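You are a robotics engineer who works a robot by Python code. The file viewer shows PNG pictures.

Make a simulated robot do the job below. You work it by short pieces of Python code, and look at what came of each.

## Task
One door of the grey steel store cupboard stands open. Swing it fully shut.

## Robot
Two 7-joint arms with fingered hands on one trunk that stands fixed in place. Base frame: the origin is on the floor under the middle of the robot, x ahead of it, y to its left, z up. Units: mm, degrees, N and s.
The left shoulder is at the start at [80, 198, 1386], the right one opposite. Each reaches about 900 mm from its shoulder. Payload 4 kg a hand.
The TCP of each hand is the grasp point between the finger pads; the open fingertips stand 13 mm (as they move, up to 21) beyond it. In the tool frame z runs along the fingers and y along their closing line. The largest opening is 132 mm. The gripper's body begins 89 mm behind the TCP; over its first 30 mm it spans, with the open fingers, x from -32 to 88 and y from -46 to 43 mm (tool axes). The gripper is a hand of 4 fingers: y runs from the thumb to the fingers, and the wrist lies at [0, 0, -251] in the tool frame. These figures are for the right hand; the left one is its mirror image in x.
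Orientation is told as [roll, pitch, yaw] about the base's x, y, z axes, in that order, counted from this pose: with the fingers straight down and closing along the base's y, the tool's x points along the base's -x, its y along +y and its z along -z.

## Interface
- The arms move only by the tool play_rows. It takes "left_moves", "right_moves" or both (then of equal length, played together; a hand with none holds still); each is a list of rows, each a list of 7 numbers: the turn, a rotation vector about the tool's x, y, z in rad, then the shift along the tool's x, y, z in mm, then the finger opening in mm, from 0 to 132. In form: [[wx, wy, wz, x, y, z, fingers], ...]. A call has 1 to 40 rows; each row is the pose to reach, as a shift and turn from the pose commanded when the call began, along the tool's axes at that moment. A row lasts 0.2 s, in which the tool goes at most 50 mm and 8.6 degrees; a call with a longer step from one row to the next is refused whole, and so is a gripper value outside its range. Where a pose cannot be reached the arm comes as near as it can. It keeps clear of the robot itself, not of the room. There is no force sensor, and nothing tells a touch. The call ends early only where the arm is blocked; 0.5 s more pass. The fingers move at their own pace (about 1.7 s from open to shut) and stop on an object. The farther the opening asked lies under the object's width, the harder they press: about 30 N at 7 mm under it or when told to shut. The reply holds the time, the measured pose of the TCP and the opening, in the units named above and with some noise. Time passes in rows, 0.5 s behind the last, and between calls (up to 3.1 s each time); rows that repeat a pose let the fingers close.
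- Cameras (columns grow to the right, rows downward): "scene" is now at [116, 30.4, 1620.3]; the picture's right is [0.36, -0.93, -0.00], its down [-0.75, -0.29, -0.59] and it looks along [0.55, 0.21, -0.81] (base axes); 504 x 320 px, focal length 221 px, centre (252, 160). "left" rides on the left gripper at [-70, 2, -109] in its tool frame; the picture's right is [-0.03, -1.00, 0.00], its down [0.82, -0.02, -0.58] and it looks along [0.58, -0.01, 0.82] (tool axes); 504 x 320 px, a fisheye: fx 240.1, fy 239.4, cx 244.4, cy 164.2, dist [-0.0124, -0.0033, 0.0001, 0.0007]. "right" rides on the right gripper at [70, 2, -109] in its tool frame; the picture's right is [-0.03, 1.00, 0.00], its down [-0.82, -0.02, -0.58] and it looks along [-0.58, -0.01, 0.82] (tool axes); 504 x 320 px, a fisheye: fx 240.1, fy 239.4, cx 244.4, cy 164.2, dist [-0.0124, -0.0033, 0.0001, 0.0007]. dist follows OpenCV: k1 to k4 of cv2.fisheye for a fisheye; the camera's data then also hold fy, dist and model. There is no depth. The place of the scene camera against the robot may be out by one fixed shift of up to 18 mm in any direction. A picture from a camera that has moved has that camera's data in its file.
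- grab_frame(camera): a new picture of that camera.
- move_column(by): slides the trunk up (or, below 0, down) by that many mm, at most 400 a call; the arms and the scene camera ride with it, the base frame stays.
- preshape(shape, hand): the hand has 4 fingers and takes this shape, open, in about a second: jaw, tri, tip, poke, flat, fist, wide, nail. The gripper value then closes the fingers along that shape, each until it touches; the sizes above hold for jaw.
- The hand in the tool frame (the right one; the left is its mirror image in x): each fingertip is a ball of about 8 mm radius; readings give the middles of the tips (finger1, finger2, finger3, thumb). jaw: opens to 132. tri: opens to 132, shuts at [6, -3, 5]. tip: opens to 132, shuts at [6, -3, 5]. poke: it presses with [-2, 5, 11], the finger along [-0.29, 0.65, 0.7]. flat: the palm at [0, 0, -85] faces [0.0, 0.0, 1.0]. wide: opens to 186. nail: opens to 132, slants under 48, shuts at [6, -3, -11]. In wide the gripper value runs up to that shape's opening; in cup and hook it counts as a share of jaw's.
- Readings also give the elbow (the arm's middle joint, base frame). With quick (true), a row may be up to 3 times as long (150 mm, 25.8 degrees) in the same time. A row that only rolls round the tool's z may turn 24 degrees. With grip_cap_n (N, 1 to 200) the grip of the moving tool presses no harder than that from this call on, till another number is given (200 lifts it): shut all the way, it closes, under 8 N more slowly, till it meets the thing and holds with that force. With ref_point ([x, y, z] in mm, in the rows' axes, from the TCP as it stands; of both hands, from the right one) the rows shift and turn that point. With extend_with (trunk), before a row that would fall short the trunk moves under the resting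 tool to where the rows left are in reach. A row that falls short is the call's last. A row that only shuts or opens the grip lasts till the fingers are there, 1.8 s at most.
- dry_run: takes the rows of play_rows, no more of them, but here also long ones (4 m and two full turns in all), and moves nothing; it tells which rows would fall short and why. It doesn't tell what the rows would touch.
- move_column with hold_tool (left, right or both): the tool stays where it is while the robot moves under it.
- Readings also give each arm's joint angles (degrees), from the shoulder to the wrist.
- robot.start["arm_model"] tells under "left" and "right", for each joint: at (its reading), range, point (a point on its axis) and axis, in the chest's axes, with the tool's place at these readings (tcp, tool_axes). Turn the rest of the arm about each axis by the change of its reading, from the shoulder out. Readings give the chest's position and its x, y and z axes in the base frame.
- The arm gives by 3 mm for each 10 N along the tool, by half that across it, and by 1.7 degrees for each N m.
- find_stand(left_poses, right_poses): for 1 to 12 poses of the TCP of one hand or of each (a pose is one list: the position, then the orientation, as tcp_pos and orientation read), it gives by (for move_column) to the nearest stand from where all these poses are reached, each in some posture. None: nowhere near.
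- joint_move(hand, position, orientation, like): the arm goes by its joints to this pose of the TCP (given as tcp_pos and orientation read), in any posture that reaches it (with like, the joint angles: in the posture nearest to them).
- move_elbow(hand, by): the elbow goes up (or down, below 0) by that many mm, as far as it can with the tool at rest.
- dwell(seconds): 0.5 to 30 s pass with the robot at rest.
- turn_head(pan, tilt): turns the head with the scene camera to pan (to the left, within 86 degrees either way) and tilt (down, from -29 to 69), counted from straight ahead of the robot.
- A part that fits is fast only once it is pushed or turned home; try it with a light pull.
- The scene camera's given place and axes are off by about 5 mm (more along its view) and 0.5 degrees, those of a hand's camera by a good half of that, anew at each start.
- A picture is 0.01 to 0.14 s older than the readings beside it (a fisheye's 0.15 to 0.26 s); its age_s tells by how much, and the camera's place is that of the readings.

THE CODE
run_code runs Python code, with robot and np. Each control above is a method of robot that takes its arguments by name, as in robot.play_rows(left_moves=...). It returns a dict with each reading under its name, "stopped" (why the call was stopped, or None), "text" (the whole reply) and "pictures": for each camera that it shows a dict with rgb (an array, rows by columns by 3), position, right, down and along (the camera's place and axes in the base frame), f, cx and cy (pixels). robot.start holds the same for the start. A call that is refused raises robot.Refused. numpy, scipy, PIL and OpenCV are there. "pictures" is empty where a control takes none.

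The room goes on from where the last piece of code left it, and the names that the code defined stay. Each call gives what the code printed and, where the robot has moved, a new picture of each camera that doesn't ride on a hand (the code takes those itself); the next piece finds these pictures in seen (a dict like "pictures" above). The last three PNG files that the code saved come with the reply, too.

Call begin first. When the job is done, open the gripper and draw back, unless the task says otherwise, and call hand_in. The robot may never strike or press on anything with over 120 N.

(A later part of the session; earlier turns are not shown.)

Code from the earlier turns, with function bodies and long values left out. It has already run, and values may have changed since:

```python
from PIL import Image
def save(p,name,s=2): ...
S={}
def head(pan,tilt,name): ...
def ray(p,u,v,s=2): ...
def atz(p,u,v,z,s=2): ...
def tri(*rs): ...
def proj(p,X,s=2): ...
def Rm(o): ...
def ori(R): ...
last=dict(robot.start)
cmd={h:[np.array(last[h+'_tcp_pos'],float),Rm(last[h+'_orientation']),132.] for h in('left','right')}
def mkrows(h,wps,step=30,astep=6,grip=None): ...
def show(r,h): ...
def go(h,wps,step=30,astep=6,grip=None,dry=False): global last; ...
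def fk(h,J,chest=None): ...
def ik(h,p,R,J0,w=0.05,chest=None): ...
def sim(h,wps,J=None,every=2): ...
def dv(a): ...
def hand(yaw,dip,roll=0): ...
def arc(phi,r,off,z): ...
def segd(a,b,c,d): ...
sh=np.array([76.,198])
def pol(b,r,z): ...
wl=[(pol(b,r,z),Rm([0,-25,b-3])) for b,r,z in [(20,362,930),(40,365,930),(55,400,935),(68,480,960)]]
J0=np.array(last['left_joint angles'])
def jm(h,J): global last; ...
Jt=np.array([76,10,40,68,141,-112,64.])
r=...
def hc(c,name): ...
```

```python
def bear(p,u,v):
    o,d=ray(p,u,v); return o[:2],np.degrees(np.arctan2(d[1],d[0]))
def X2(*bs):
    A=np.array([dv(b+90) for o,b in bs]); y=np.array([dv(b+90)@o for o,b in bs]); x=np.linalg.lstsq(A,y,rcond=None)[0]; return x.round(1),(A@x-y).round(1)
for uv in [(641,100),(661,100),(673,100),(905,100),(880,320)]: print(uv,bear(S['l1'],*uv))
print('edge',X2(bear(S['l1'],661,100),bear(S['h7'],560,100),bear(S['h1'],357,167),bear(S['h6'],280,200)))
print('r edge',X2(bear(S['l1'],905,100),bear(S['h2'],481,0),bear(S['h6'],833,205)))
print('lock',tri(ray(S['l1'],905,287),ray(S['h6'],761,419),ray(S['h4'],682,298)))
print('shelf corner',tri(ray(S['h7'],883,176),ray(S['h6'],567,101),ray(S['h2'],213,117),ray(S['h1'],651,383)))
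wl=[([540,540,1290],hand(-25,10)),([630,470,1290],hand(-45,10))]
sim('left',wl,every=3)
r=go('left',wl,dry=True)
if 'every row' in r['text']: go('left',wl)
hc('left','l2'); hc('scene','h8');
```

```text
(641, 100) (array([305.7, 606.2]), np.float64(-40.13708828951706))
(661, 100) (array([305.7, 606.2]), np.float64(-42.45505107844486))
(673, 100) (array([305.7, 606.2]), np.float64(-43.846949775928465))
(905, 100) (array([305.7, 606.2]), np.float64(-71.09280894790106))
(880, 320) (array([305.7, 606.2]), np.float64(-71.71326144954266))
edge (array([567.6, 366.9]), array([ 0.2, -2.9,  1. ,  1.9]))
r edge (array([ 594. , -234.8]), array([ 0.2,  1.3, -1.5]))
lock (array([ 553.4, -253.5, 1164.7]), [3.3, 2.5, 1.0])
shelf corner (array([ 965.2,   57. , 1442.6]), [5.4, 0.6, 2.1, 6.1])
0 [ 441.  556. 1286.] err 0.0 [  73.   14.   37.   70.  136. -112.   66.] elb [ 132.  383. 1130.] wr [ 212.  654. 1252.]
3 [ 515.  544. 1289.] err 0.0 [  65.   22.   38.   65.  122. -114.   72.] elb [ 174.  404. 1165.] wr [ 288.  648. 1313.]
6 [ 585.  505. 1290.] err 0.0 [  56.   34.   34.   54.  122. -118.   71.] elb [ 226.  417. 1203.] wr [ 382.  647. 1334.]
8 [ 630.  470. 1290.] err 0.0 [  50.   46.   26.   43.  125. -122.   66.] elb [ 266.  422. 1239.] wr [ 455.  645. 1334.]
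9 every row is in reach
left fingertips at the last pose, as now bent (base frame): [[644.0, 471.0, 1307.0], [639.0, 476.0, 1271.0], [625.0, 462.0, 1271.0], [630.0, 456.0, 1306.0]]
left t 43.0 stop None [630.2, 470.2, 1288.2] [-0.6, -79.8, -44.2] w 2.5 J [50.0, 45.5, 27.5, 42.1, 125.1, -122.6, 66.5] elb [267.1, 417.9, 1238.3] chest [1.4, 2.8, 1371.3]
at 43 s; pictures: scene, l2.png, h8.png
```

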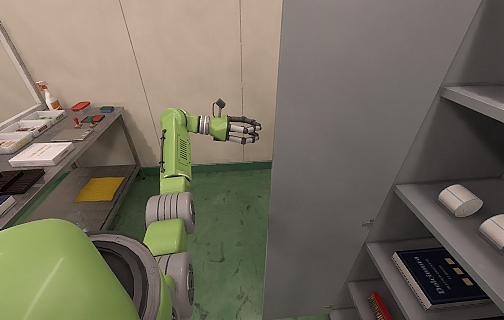

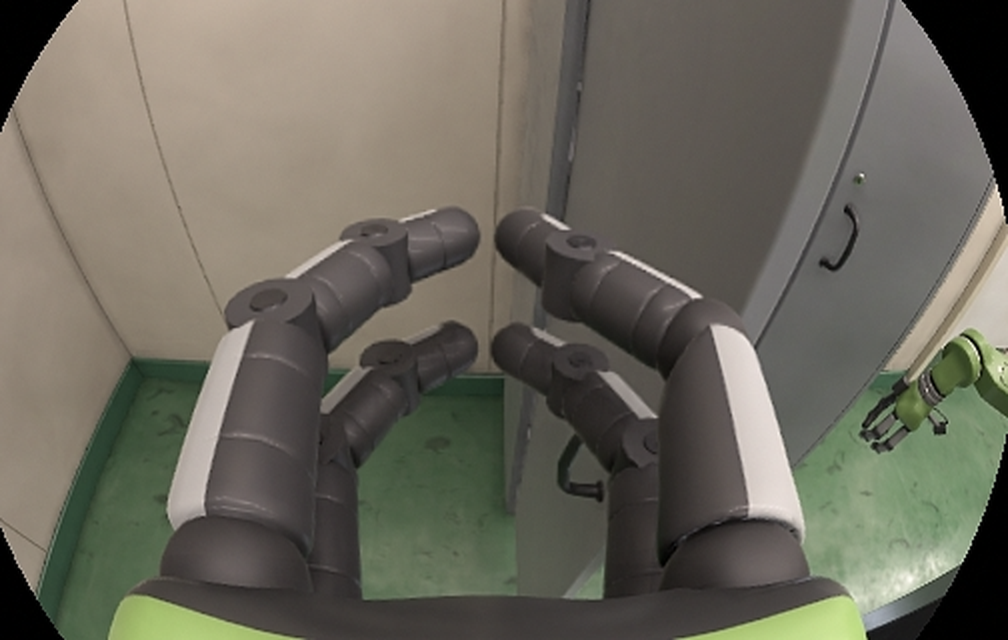

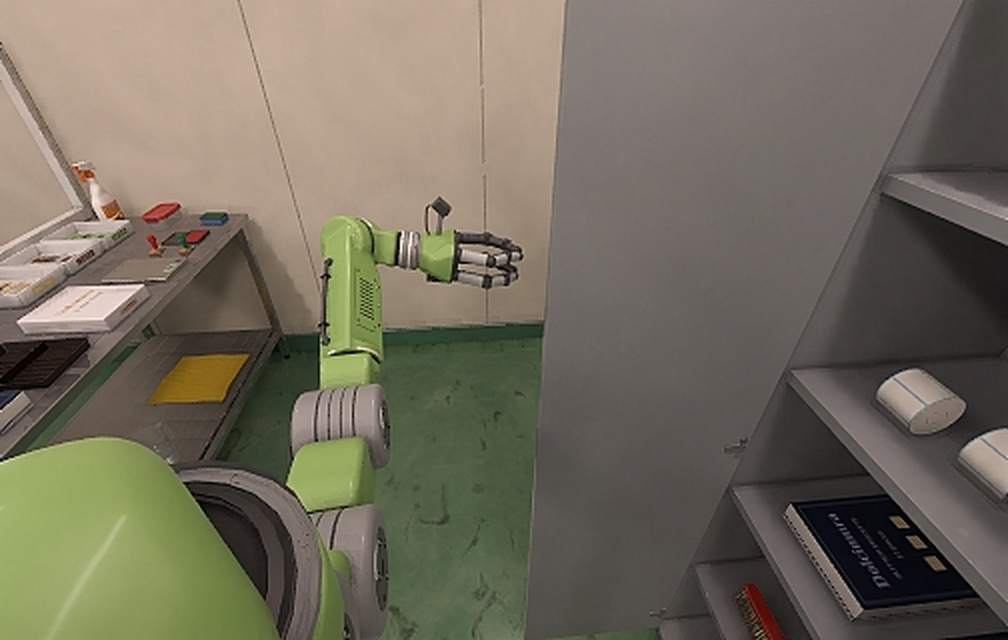

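```python
p=S['l2']
for uv in [(590,20),(575,150),(567,20),(822,130),(853,130),(886,20),(772,320)]: print(uv,bear(p,*uv))
print('inner corner',X2(bear(S['l1'],661,100),bear(S['h7'],560,100),bear(p,853,130)))
print('outer corner',X2(bear(S['l1'],641,100),bear(p,822,130)))
print('hinge',X2(bear(p,590,20),bear(S['h7'],880,180),bear(S['h1'],650,184)))
print('lock',tri(ray(S['l1'],905,287),ray(S['h6'],761,419),ray(S['h4'],682,298),ray(p,860,178)))
print('handle r top',tri(ray(S['l1'],900,316),ray(S['h6'],750,444),ray(S['h4'],676,324),ray(p,849,207)))
print('handle r bot',tri(ray(S['l1'],882,376),ray(S['h6'],727,490),ray(S['h4'],657,368),ray(p,823,262)))
for z in (40,50,60):
    print(z,'free',atz(S['h6'],420,601,z).round(),'hinge',atz(S['h6'],524,529,z).round(),'r',atz(S['h4'],571,511,z).round(),'hinge',atz(S['h4'],484,435,z).round(),'free',atz(S['h4'],395,514,z).round())
def crop(p,box,name,s=5):
    im=Image.fromarray(p['rgb']).crop(box); im.resize((im.width*s,im.height*s),Image.BICUBIC).save(name)
crop(S['h6'],(190,200,340,320),'c1.png',6); crop(p,(240,0,460,200),'c2.png',4); crop(S['h1'],(280,70,400,210),'c3.png',6)
```

```text
(590, 20) (array([566.1, 540.2]), np.float64(-56.209750838834026))
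(575, 150) (array([566.1, 540.2]), np.float64(-56.20140725104837))
(567, 20) (array([566.1, 540.2]), np.float64(-53.63446905799253))
(822, 130) (array([566.1, 540.2]), np.float64(-84.8056655486028))
(853, 130) (array([566.1, 540.2]), np.float64(-88.1948015255956))
(886, 20) (array([566.1, 540.2]), np.float64(-88.28987885752073))
(772, 320) (array([566.1, 540.2]), np.float64(-88.59873008078848))
inner corner (array([568.8, 368.8]), array([ 2.4, -2. , -2.7]))
outer corner (array([581.2, 373.9]), array([0., 0.]))
hinge (array([883.1,  66.3]), array([-0.1,  2.3, -2.2]))
lock (array([ 553.5, -253.6, 1164.1]), [3.6, 2.2, 0.7, 1.1])
handle r top (array([ 551.1, -258.9, 1110.2]), [4.7, 1.3, 1.9, 2.6])
handle r bot (array([ 550.7, -262.8,  992.6]), [5.9, 3.3, 2.1, 1.1])
40 free [585. 374.  40.] hinge [872.  78.  40.] r [ 597. -229.   40.] hinge [877.  79.  40.] free [587. 376.  40.]
50 free [582. 372.  50.] hinge [867.  78.  50.] r [ 594. -227.   50.] hinge [872.  79.  50.] free [584. 373.  50.]
60 free [579. 370.  60.] hinge [862.  77.  60.] r [ 591. -226.   60.] hinge [868.  78.  60.] free [581. 371.  60.]
at 43 s; pictures: c1.png, c2.png, c3.png
```

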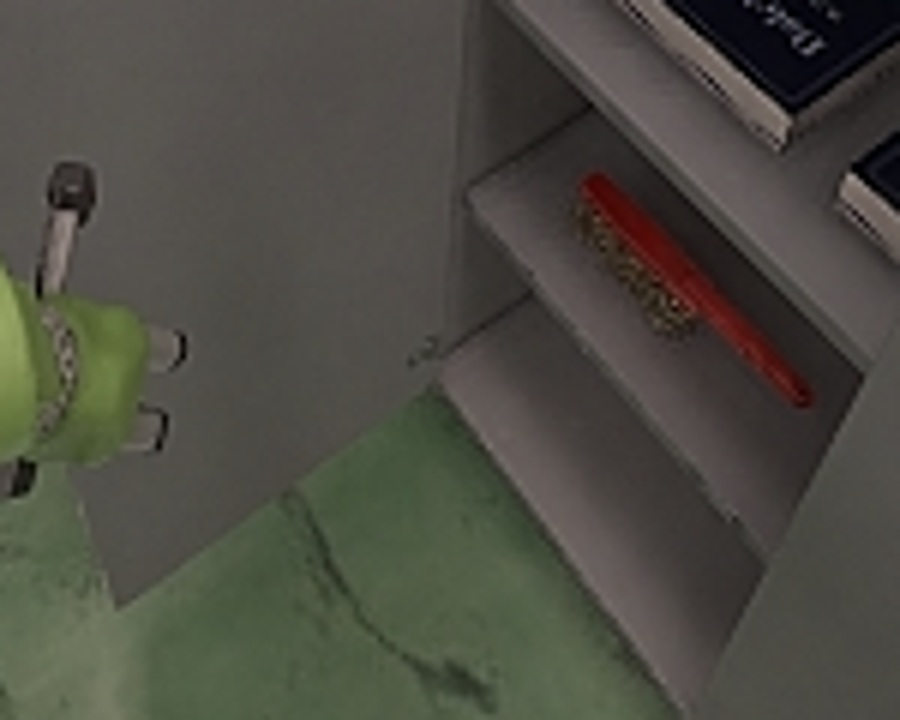

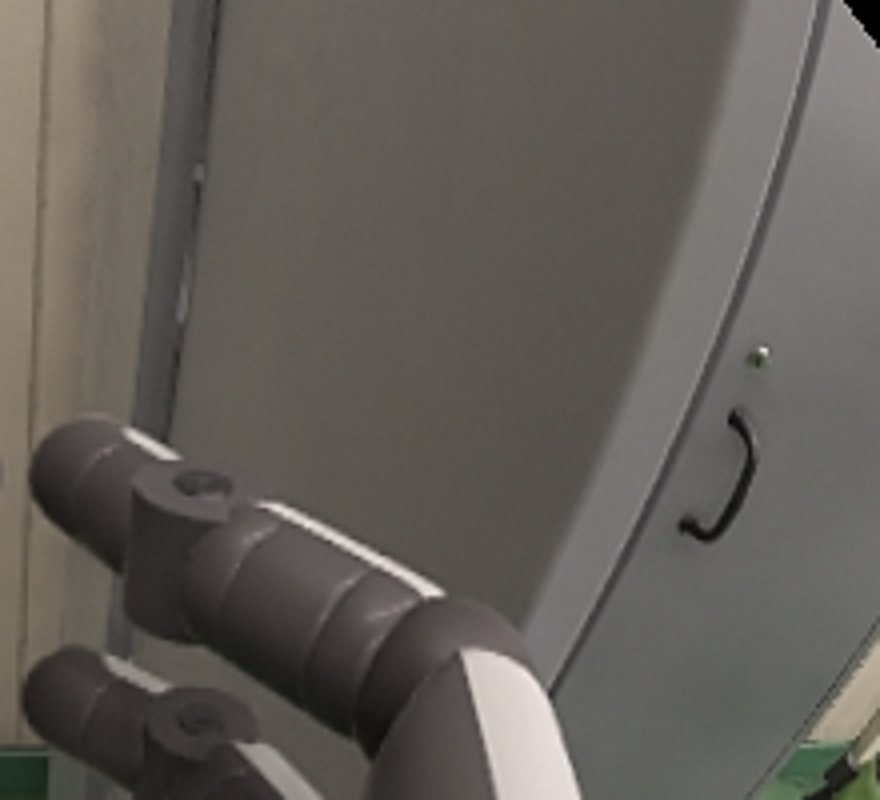

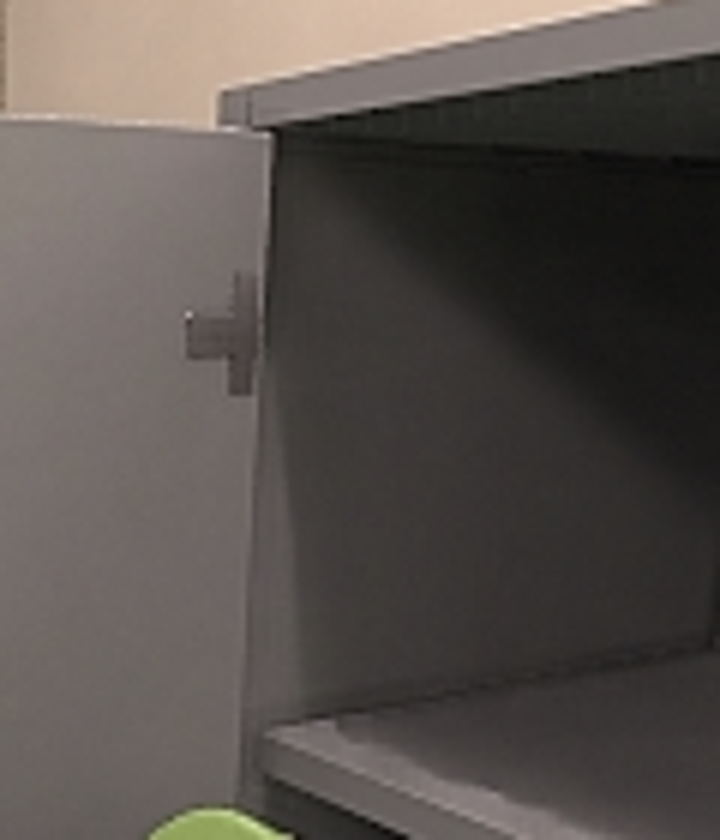

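```python
H=np.array([878.,75])
def yawf(phi): return float(np.interp(phi,[130,140,165,226],[-58,-62,-62,-44]))
def wp(phi,r=368,off=15,z=1285): return (arc(phi,r,off,z),hand(yawf(phi),10))
w0=[wp(128,372)]
go('left',w0+[wp(a) for a in np.arange(132,226,6)],dry=True,step=45)
sim('left',w0+[wp(a) for a in np.arange(132,226,6)],every=4)
```

```text
19 every row is in reach
left fingertips at the last pose, as now bent (base frame): [[610.0, -159.0, 1300.0], [606.0, -154.0, 1264.0], [592.0, -169.0, 1264.0], [597.0, -174.0, 1300.0]]
0 [ 638.  447. 1289.] err 0.0 [  47.   46.   27.   41.  126. -123.   66.] elb [ 275.  416. 1240.] wr [ 473.  631. 1332.]
4 [ 643.  359. 1285.] err 0.0 [  40.   42.   30.   44.  131. -128.   70.] elb [ 293.  383. 1228.] wr [ 515.  570. 1329.]
8 [ 589.  303. 1285.] err 0.0 [  39.   25.   41.   59.  136. -132.   82.] elb [ 263.  351. 1184.] wr [ 473.  522. 1329.]
12 [ 548.  238. 1285.] err 0.0 [  36.    9.   49.   75.  134. -129.   88.] elb [ 231.  311. 1148.] wr [ 432.  457. 1329.]
16 [ 521.  166. 1285.] err 0.0 [  29.   -3.   52.   89.  125. -121.   90.] elb [ 203.  271. 1123.] wr [ 402.  383. 1329.]
20 [ 510.   90. 1285.] err 0.0 [  18.  -12.   53.  102.  108. -109.   90.] elb [ 177.  233. 1106.] wr [ 377.  299. 1329.]
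24 [ 515.   13. 1285.] err 0.0 [  2. -14.  52. 108.  86. -97.  91.] elb [ 167.  205. 1098.] wr [ 370.  213. 1329.]
28 [ 536.  -61. 1285.] err 0.0 [-13. -10.  50. 105.  64. -86.  93.] elb [ 179.  177. 1100.] wr [ 378.  130. 1329.]
32 [ 571. -129. 1285.] err 0.0 [-25.  -1.  46.  97.  46. -76.  97.] elb [ 206.  142. 1111.] wr [ 403.   52. 1329.]
34 [ 594. -160. 1285.] err 0.0 [-28.   5.  44.  91.  39. -72.  98.] elb [ 221.  123. 1120.] wr [ 420.   15. 1329.]
at 43 s; pictures: scene
```

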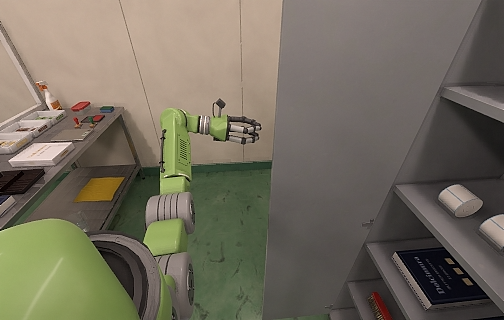

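```python
go('left',[wp(128,372)],step=20)
go('left',[wp(a) for a in np.arange(129,156,1.0)],step=12)
head(25,32,'h9'); hc('left','l3');
```

```text
left t 45.2 stop None [663.2, 378.8, 1283.1] [-0.8, -79.7, -56.9] w 2.5 J [40.8, 48.6, 25.5, 37.8, 128.8, -127.2, 65.7] elb [303.8, 390.2, 1246.0] chest [1.5, 2.6, 1371.3]
left t 51.0 stop None [553.1, 243.4, 1286.8] [1.0, -80.1, -62.4] w 2.5 J [36.5, 9.0, 50.6, 72.4, 133.9, -128.7, 87.0] elb [232.9, 308.5, 1149.7] chest [1.1, 1.3, 1372.2]
h9 {'position': array([ 129.5,   46.8, 1643.2]), 'right': array([ 4.229e-01, -9.062e-01,  2.000e-04]), 'down': array([-0.4818, -0.2251, -0.8469]), 'along': array([ 0.7674,  0.3581, -0.5318]), 'f': 220.8, 'cx': 252.0, 'cy': 160.0, 'age_s': 0.037}
at 52 s; pictures: scene, h9.png, l3.png
```

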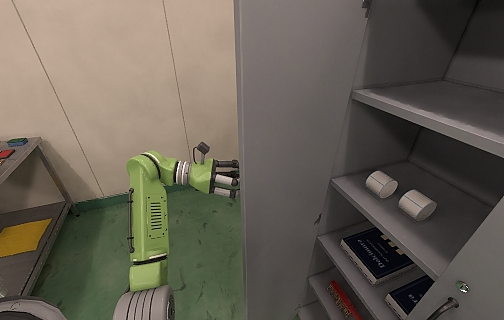

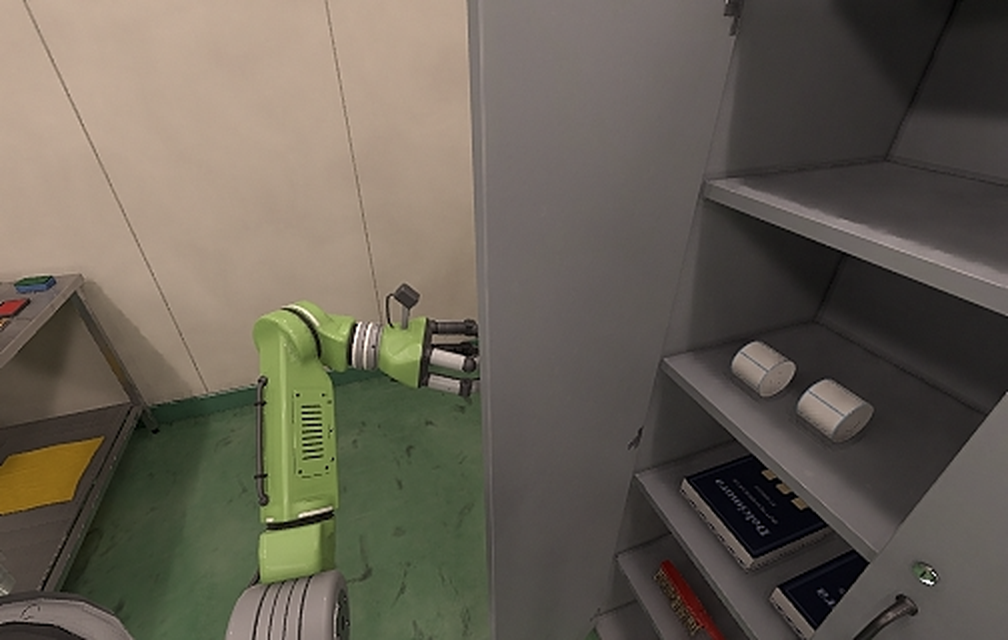

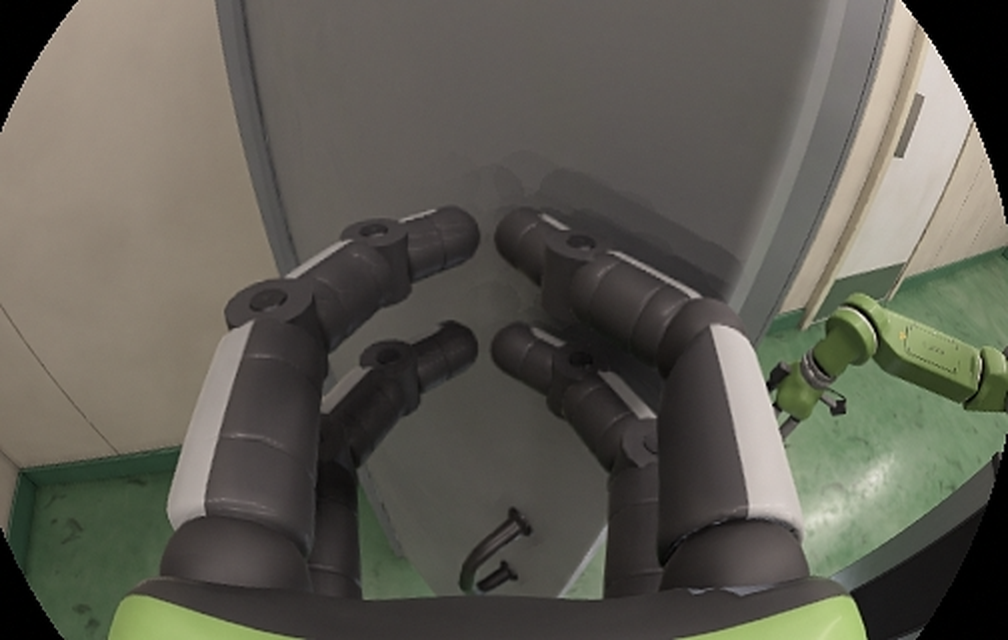

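```python
robot.turn_head(pan=0,tilt=32)
go('left',[wp(a) for a in np.arange(156,187,1.0)],step=12)
hc('scene','h10')
if not last['stopped']: go('left',[wp(a) for a in np.arange(187,216,1.0)],step=12)
head(-15,32,'h11'); hc('left','l4');
```

```text
left t 60.6 stop None [513.8, 50.9, 1283.2] [-1.3, -79.8, -54.5] w 2.6 J [11.2, -15.5, 56.3, 103.5, 97.5, -103.1, 89.8] elb [169.4, 218.9, 1103.6] chest [0.9, -0.2, 1367.9]
left t 67.2 stop None [569.9, -123.9, 1282.8] [0.2, -79.5, -47.3] w 2.6 J [-23.6, -4.9, 52.2, 94.4, 47.3, -77.2, 95.9] elb [198.8, 147.4, 1112.6] chest [1.1, -0.7, 1367.9]
h11 {'position': array([ 135.7,  -28.5, 1639.1]), 'right': array([-2.581e-01, -9.661e-01, -2.000e-04]), 'down': array([-0.5135,  0.1373, -0.847 ]), 'along': array([ 0.8183, -0.2186, -0.5315]), 'f': 220.8, 'cx': 252.0, 'cy': 160.0, 'age_s': 0.028}
at 68 s; pictures: scene, h10.png, h11.png, l4.png
```

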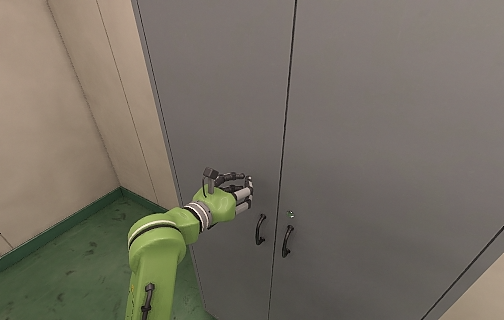

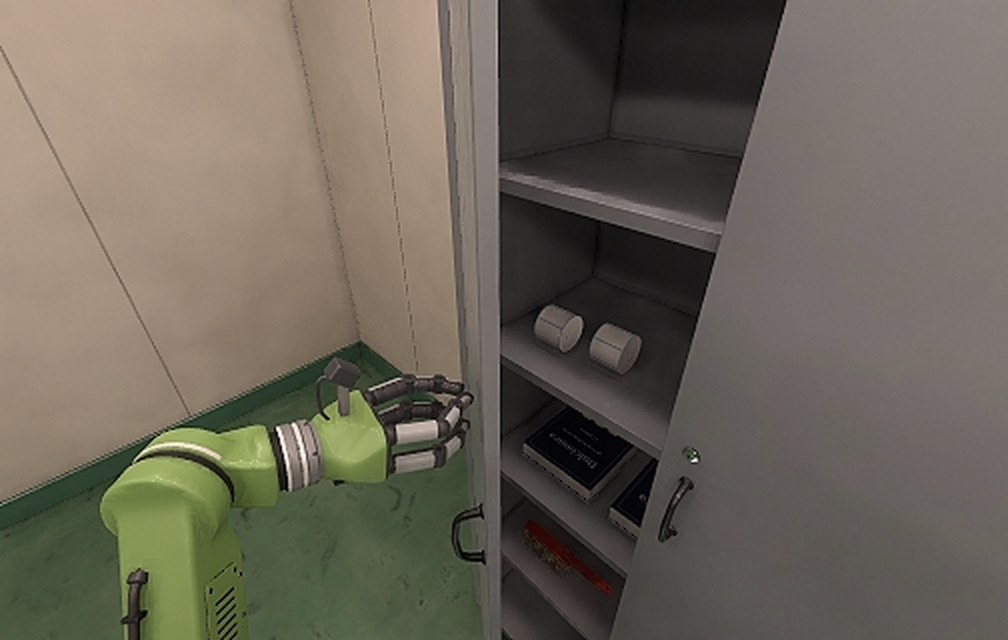

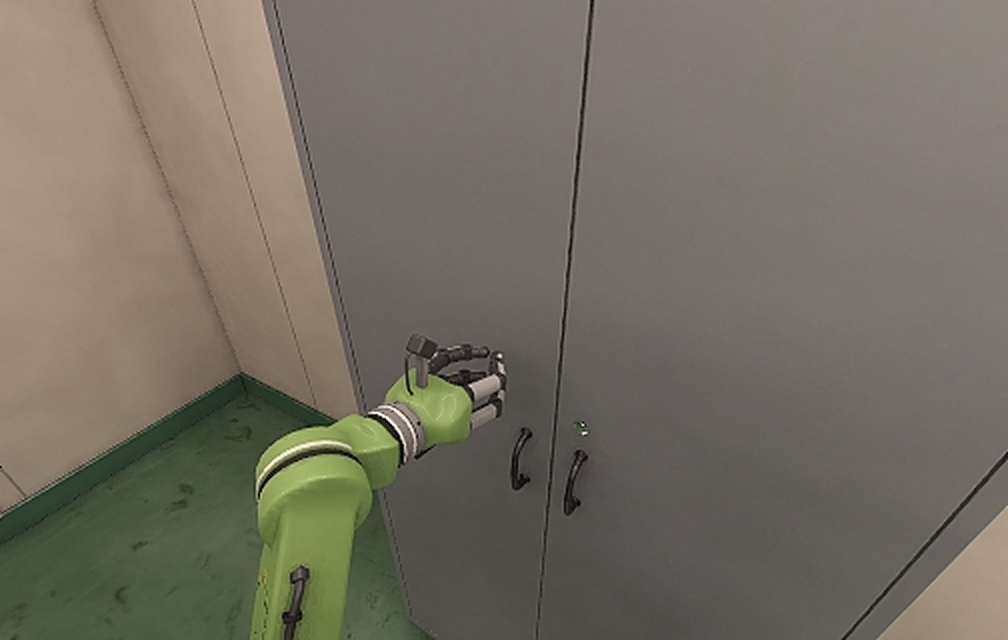

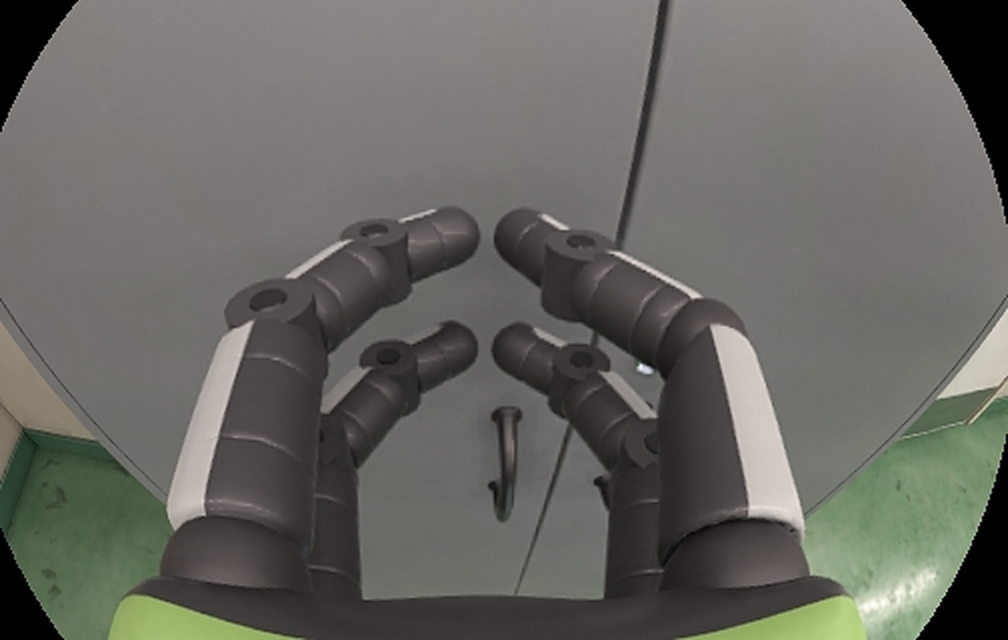

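```python
n=np.r_[dv(135.7),0]
def off(X): return round(float((np.array(X)-np.r_[H,0])@n),1)
for nm,a,b in [('L top',(527,433),(507,414)),('L bot',(524,481),(495,487)),('lock',(582,429),(645,367)),('R top',(582,455),(601,484))]:
    X,e=tri(ray(S['h11'],*a),ray(S['l4'],*b)); print(nm,X,e,off(X))
print('tcp',off(last['left_tcp_pos']))
head(-20,-5,'h12'); head(-20,62,'h13')
crop(S['h12'],(130,40,400,160),'c1.png',5); crop(S['h13'],(170,100,370,280),'c2.png',5); crop(S['h11'],(235,170,325,270),'c3.png',8)
```

```text
L top [ 618.4 -195.5 1104.6] [0.5, 0.5] -3.1
L bot [ 624.7 -196.1  978.2] [1.2, 1.2] -8.1
lock [ 561.5 -260.8 1149.1] [2.7, 2.7] -8.0
R top [ 547.4 -236.2 1092.6] [29.7, 29.7] 19.3
tcp 81.6
h12 {'position': array([ 134. ,  -38.1, 1711.7]), 'right': array([-3.426e-01, -9.395e-01, -1.000e-04]), 'down': array([ 0.0806, -0.0293, -0.9963]), 'along': array([ 0.936 , -0.3414,  0.0858]), 'f': 220.8, 'cx': 252.0, 'cy': 160.0, 'age_s': 0.03}
h13 {'position': array([ 101.6,  -26.3, 1590.5]), 'right': array([-3.427e-01, -9.395e-01, -1.000e-04]), 'down': array([-0.8292,  0.3025, -0.4699]), 'along': array([ 0.4415, -0.1609, -0.8827]), 'f': 220.8, 'cx': 252.0, 'cy': 160.0, 'age_s': 0.017}
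at 72 s; pictures: scene, c1.png, c2.png, c3.png
```

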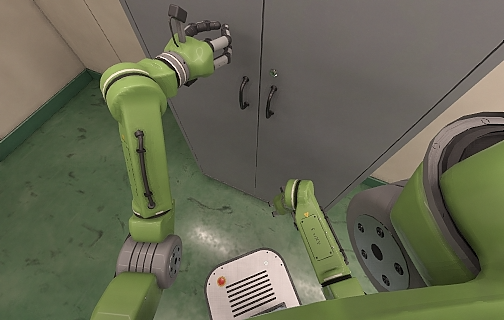

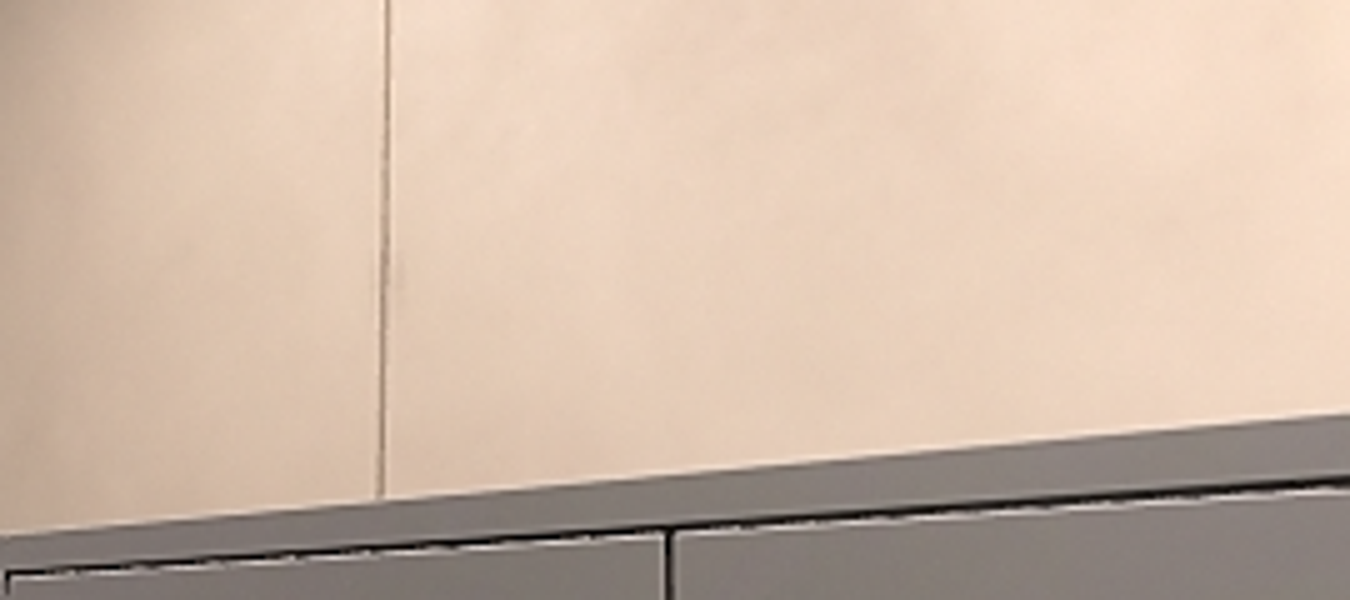

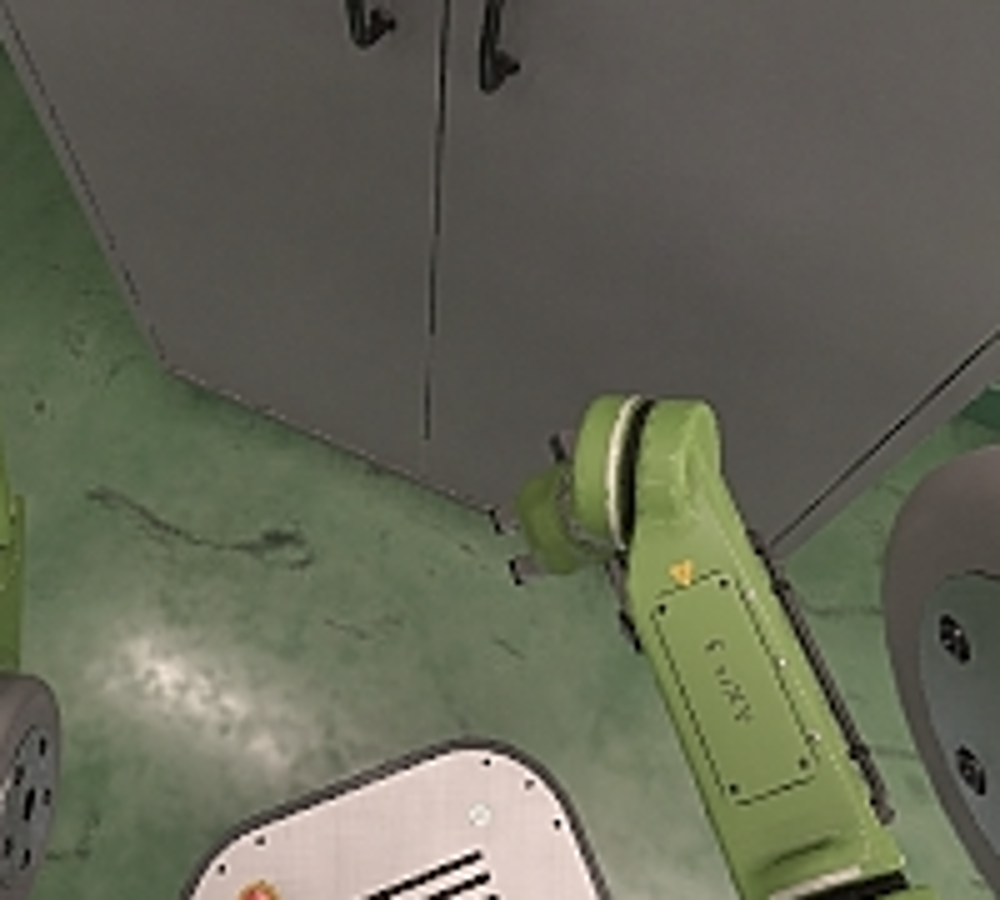

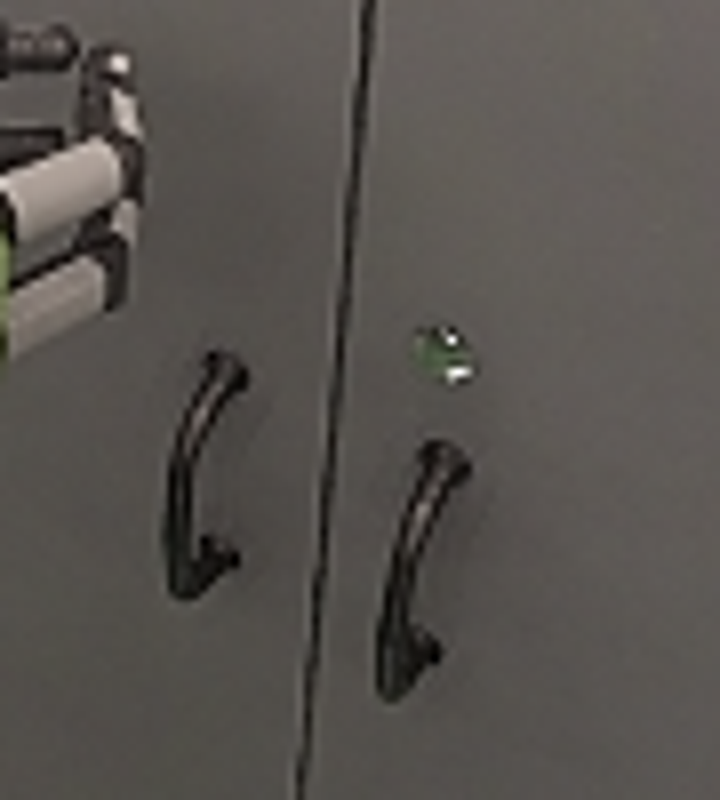

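```python
p=S['h11']
for nm,(u,v),z in [('Ltop',(228,373),1110),('Rtop',(445,464),1110),('Lbot',(226,557),992),('Rbot',(426,650),992)]:
    X=atz(p,u+235*8,v+170*8,z,s=8); print(nm,X.round(1),off(X))
wl=[([490,-20,1230],hand(-35,10)),([450,120,1130],hand(-15,20))]
r=go('left',wl,dry=True)
if 'every row' in r['text']: go('left',wl,step=25)
go('left',[(cmd['left'][0],cmd['left'][1])],grip=110)
go('right',[(cmd['right'][0],cmd['right'][1])],grip=110)
robot.dwell(seconds=3)
head(-20,10,'h14'); head(-18,45,'h15'); hc('left','l5');
```

```text
Ltop [ 613.6 -192.9 1110. ] 2.2
Rtop [ 548.3 -258.5 1110. ] 3.1
Lbot [ 617.2 -196.4  992. ] -2.9
Rbot [ 551.4 -263.   992. ] -2.3
11 every row is in reach
left fingertips at the last pose, as now bent (base frame): [[465.0, 127.0, 1144.0], [453.0, 130.0, 1110.0], [448.0, 110.0, 1110.0], [460.0, 107.0, 1144.0]]
left t 75.4 stop None [450.9, 118.9, 1128.1] [0.1, -70.0, -14.9] w 2.6 J [-7.0, -52.0, 38.6, 134.6, 25.5, -60.8, 98.0] elb [-54.1, 213.6, 1085.5] chest [-1.2, 0.2, 1362.9]
left t 77.2 stop None [450.9, 118.9, 1128.0] [0.0, -69.7, -14.7] w 107.9 J [-7.0, -52.0, 38.6, 134.6, 25.5, -60.8, 98.0] elb [-54.1, 213.6, 1085.5] chest [-1.2, 0.2, 1362.9]
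right t 79.6 stop None [289.4, -212.8, 780.0] [0.0, -10.4, 0.2] w 107.7 J [5.6, -55.2, 44.1, 95.1, 155.3, 87.8, 58.4] elb [-51.9, -183.7, 1095.3] chest [-1.2, 0.2, 1362.9]
h14 {'position': array([ 137.3,  -39.1, 1678.2]), 'right': array([-0.3427, -0.9395,  0.    ]), 'down': array([-0.1634,  0.0596, -0.9848]), 'along': array([ 0.9251, -0.3374, -0.1739]), 'f': 220.8, 'cx': 252.0, 'cy': 160.0, 'age_s': 0.025}
h15 {'position': array([ 121.9,  -29.8, 1611.8]), 'right': array([-0.3085, -0.9512,  0.    ]), 'down': array([-0.6722,  0.218 , -0.7075]), 'along': array([ 0.673 , -0.2183, -0.7067]), 'f': 220.8, 'cx': 252.0, 'cy': 160.0, 'age_s': 0.04}
at 86 s; pictures: scene, h14.png, h15.png, l5.png
```

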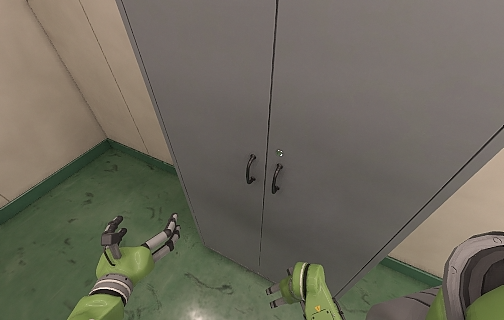

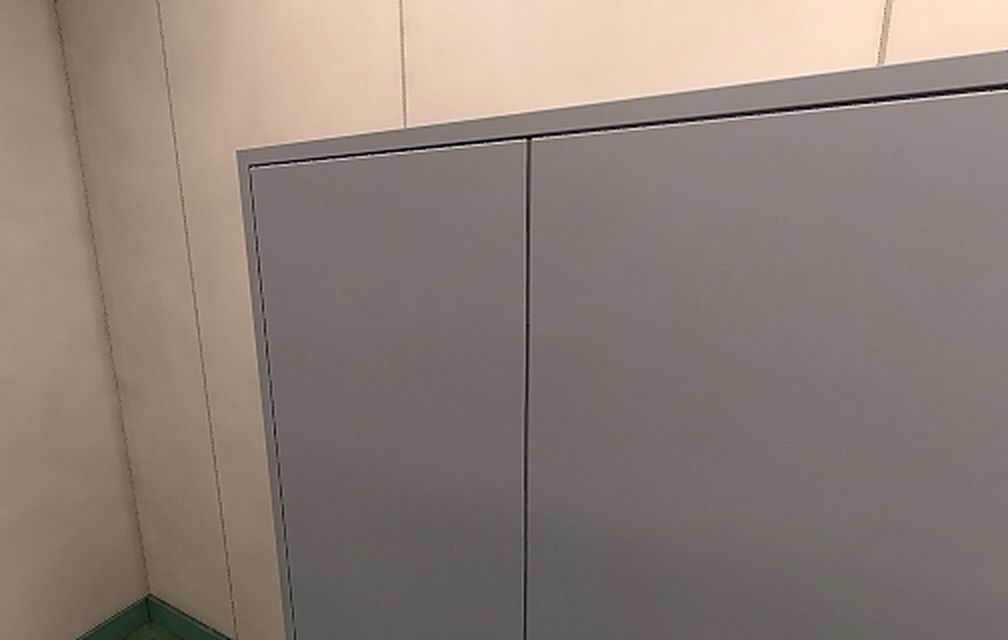

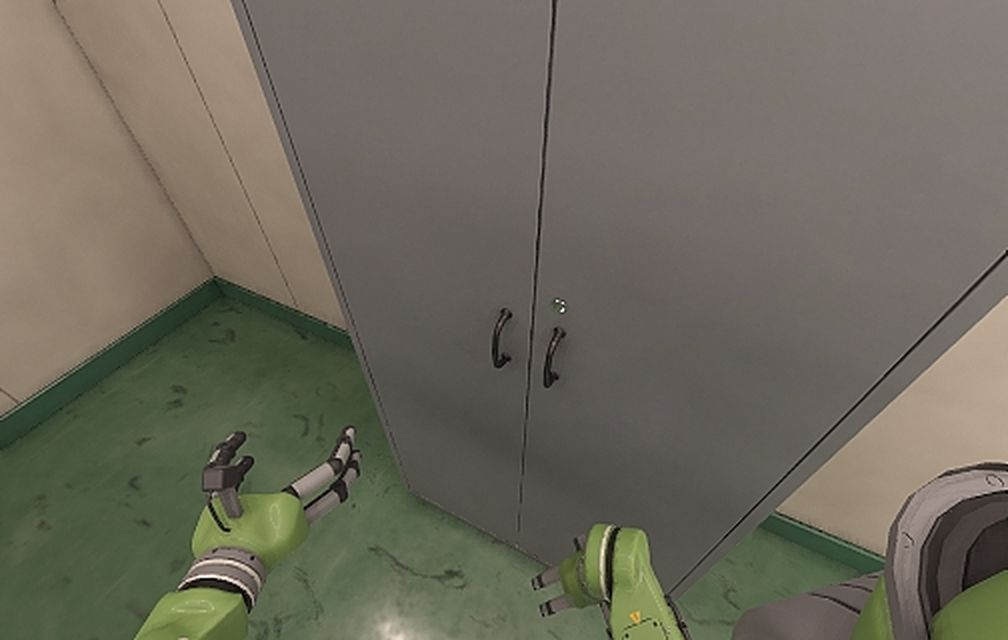

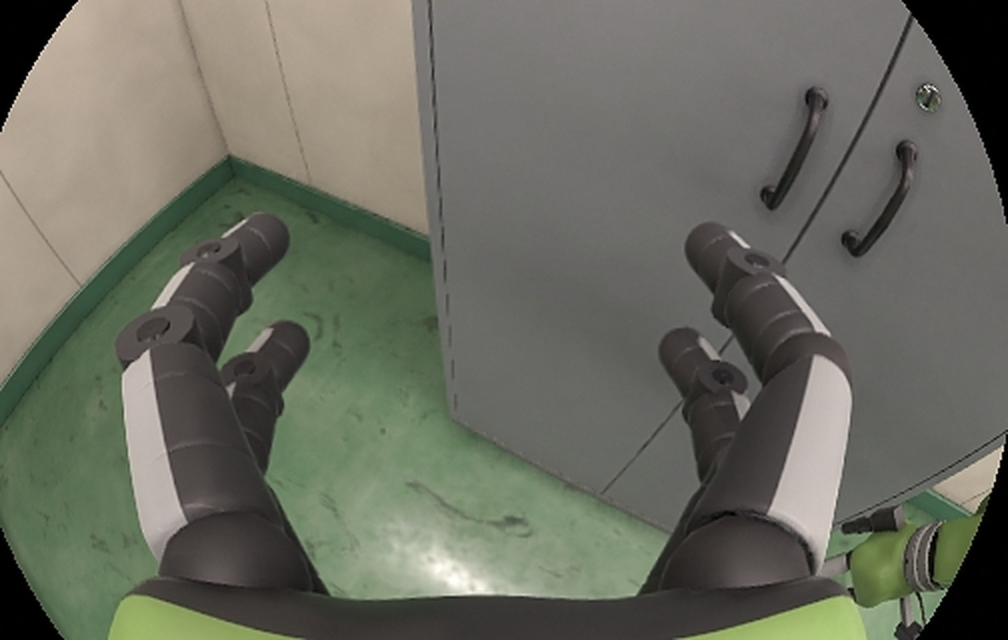

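Request:
hand_in()

```text
Handed in.
```

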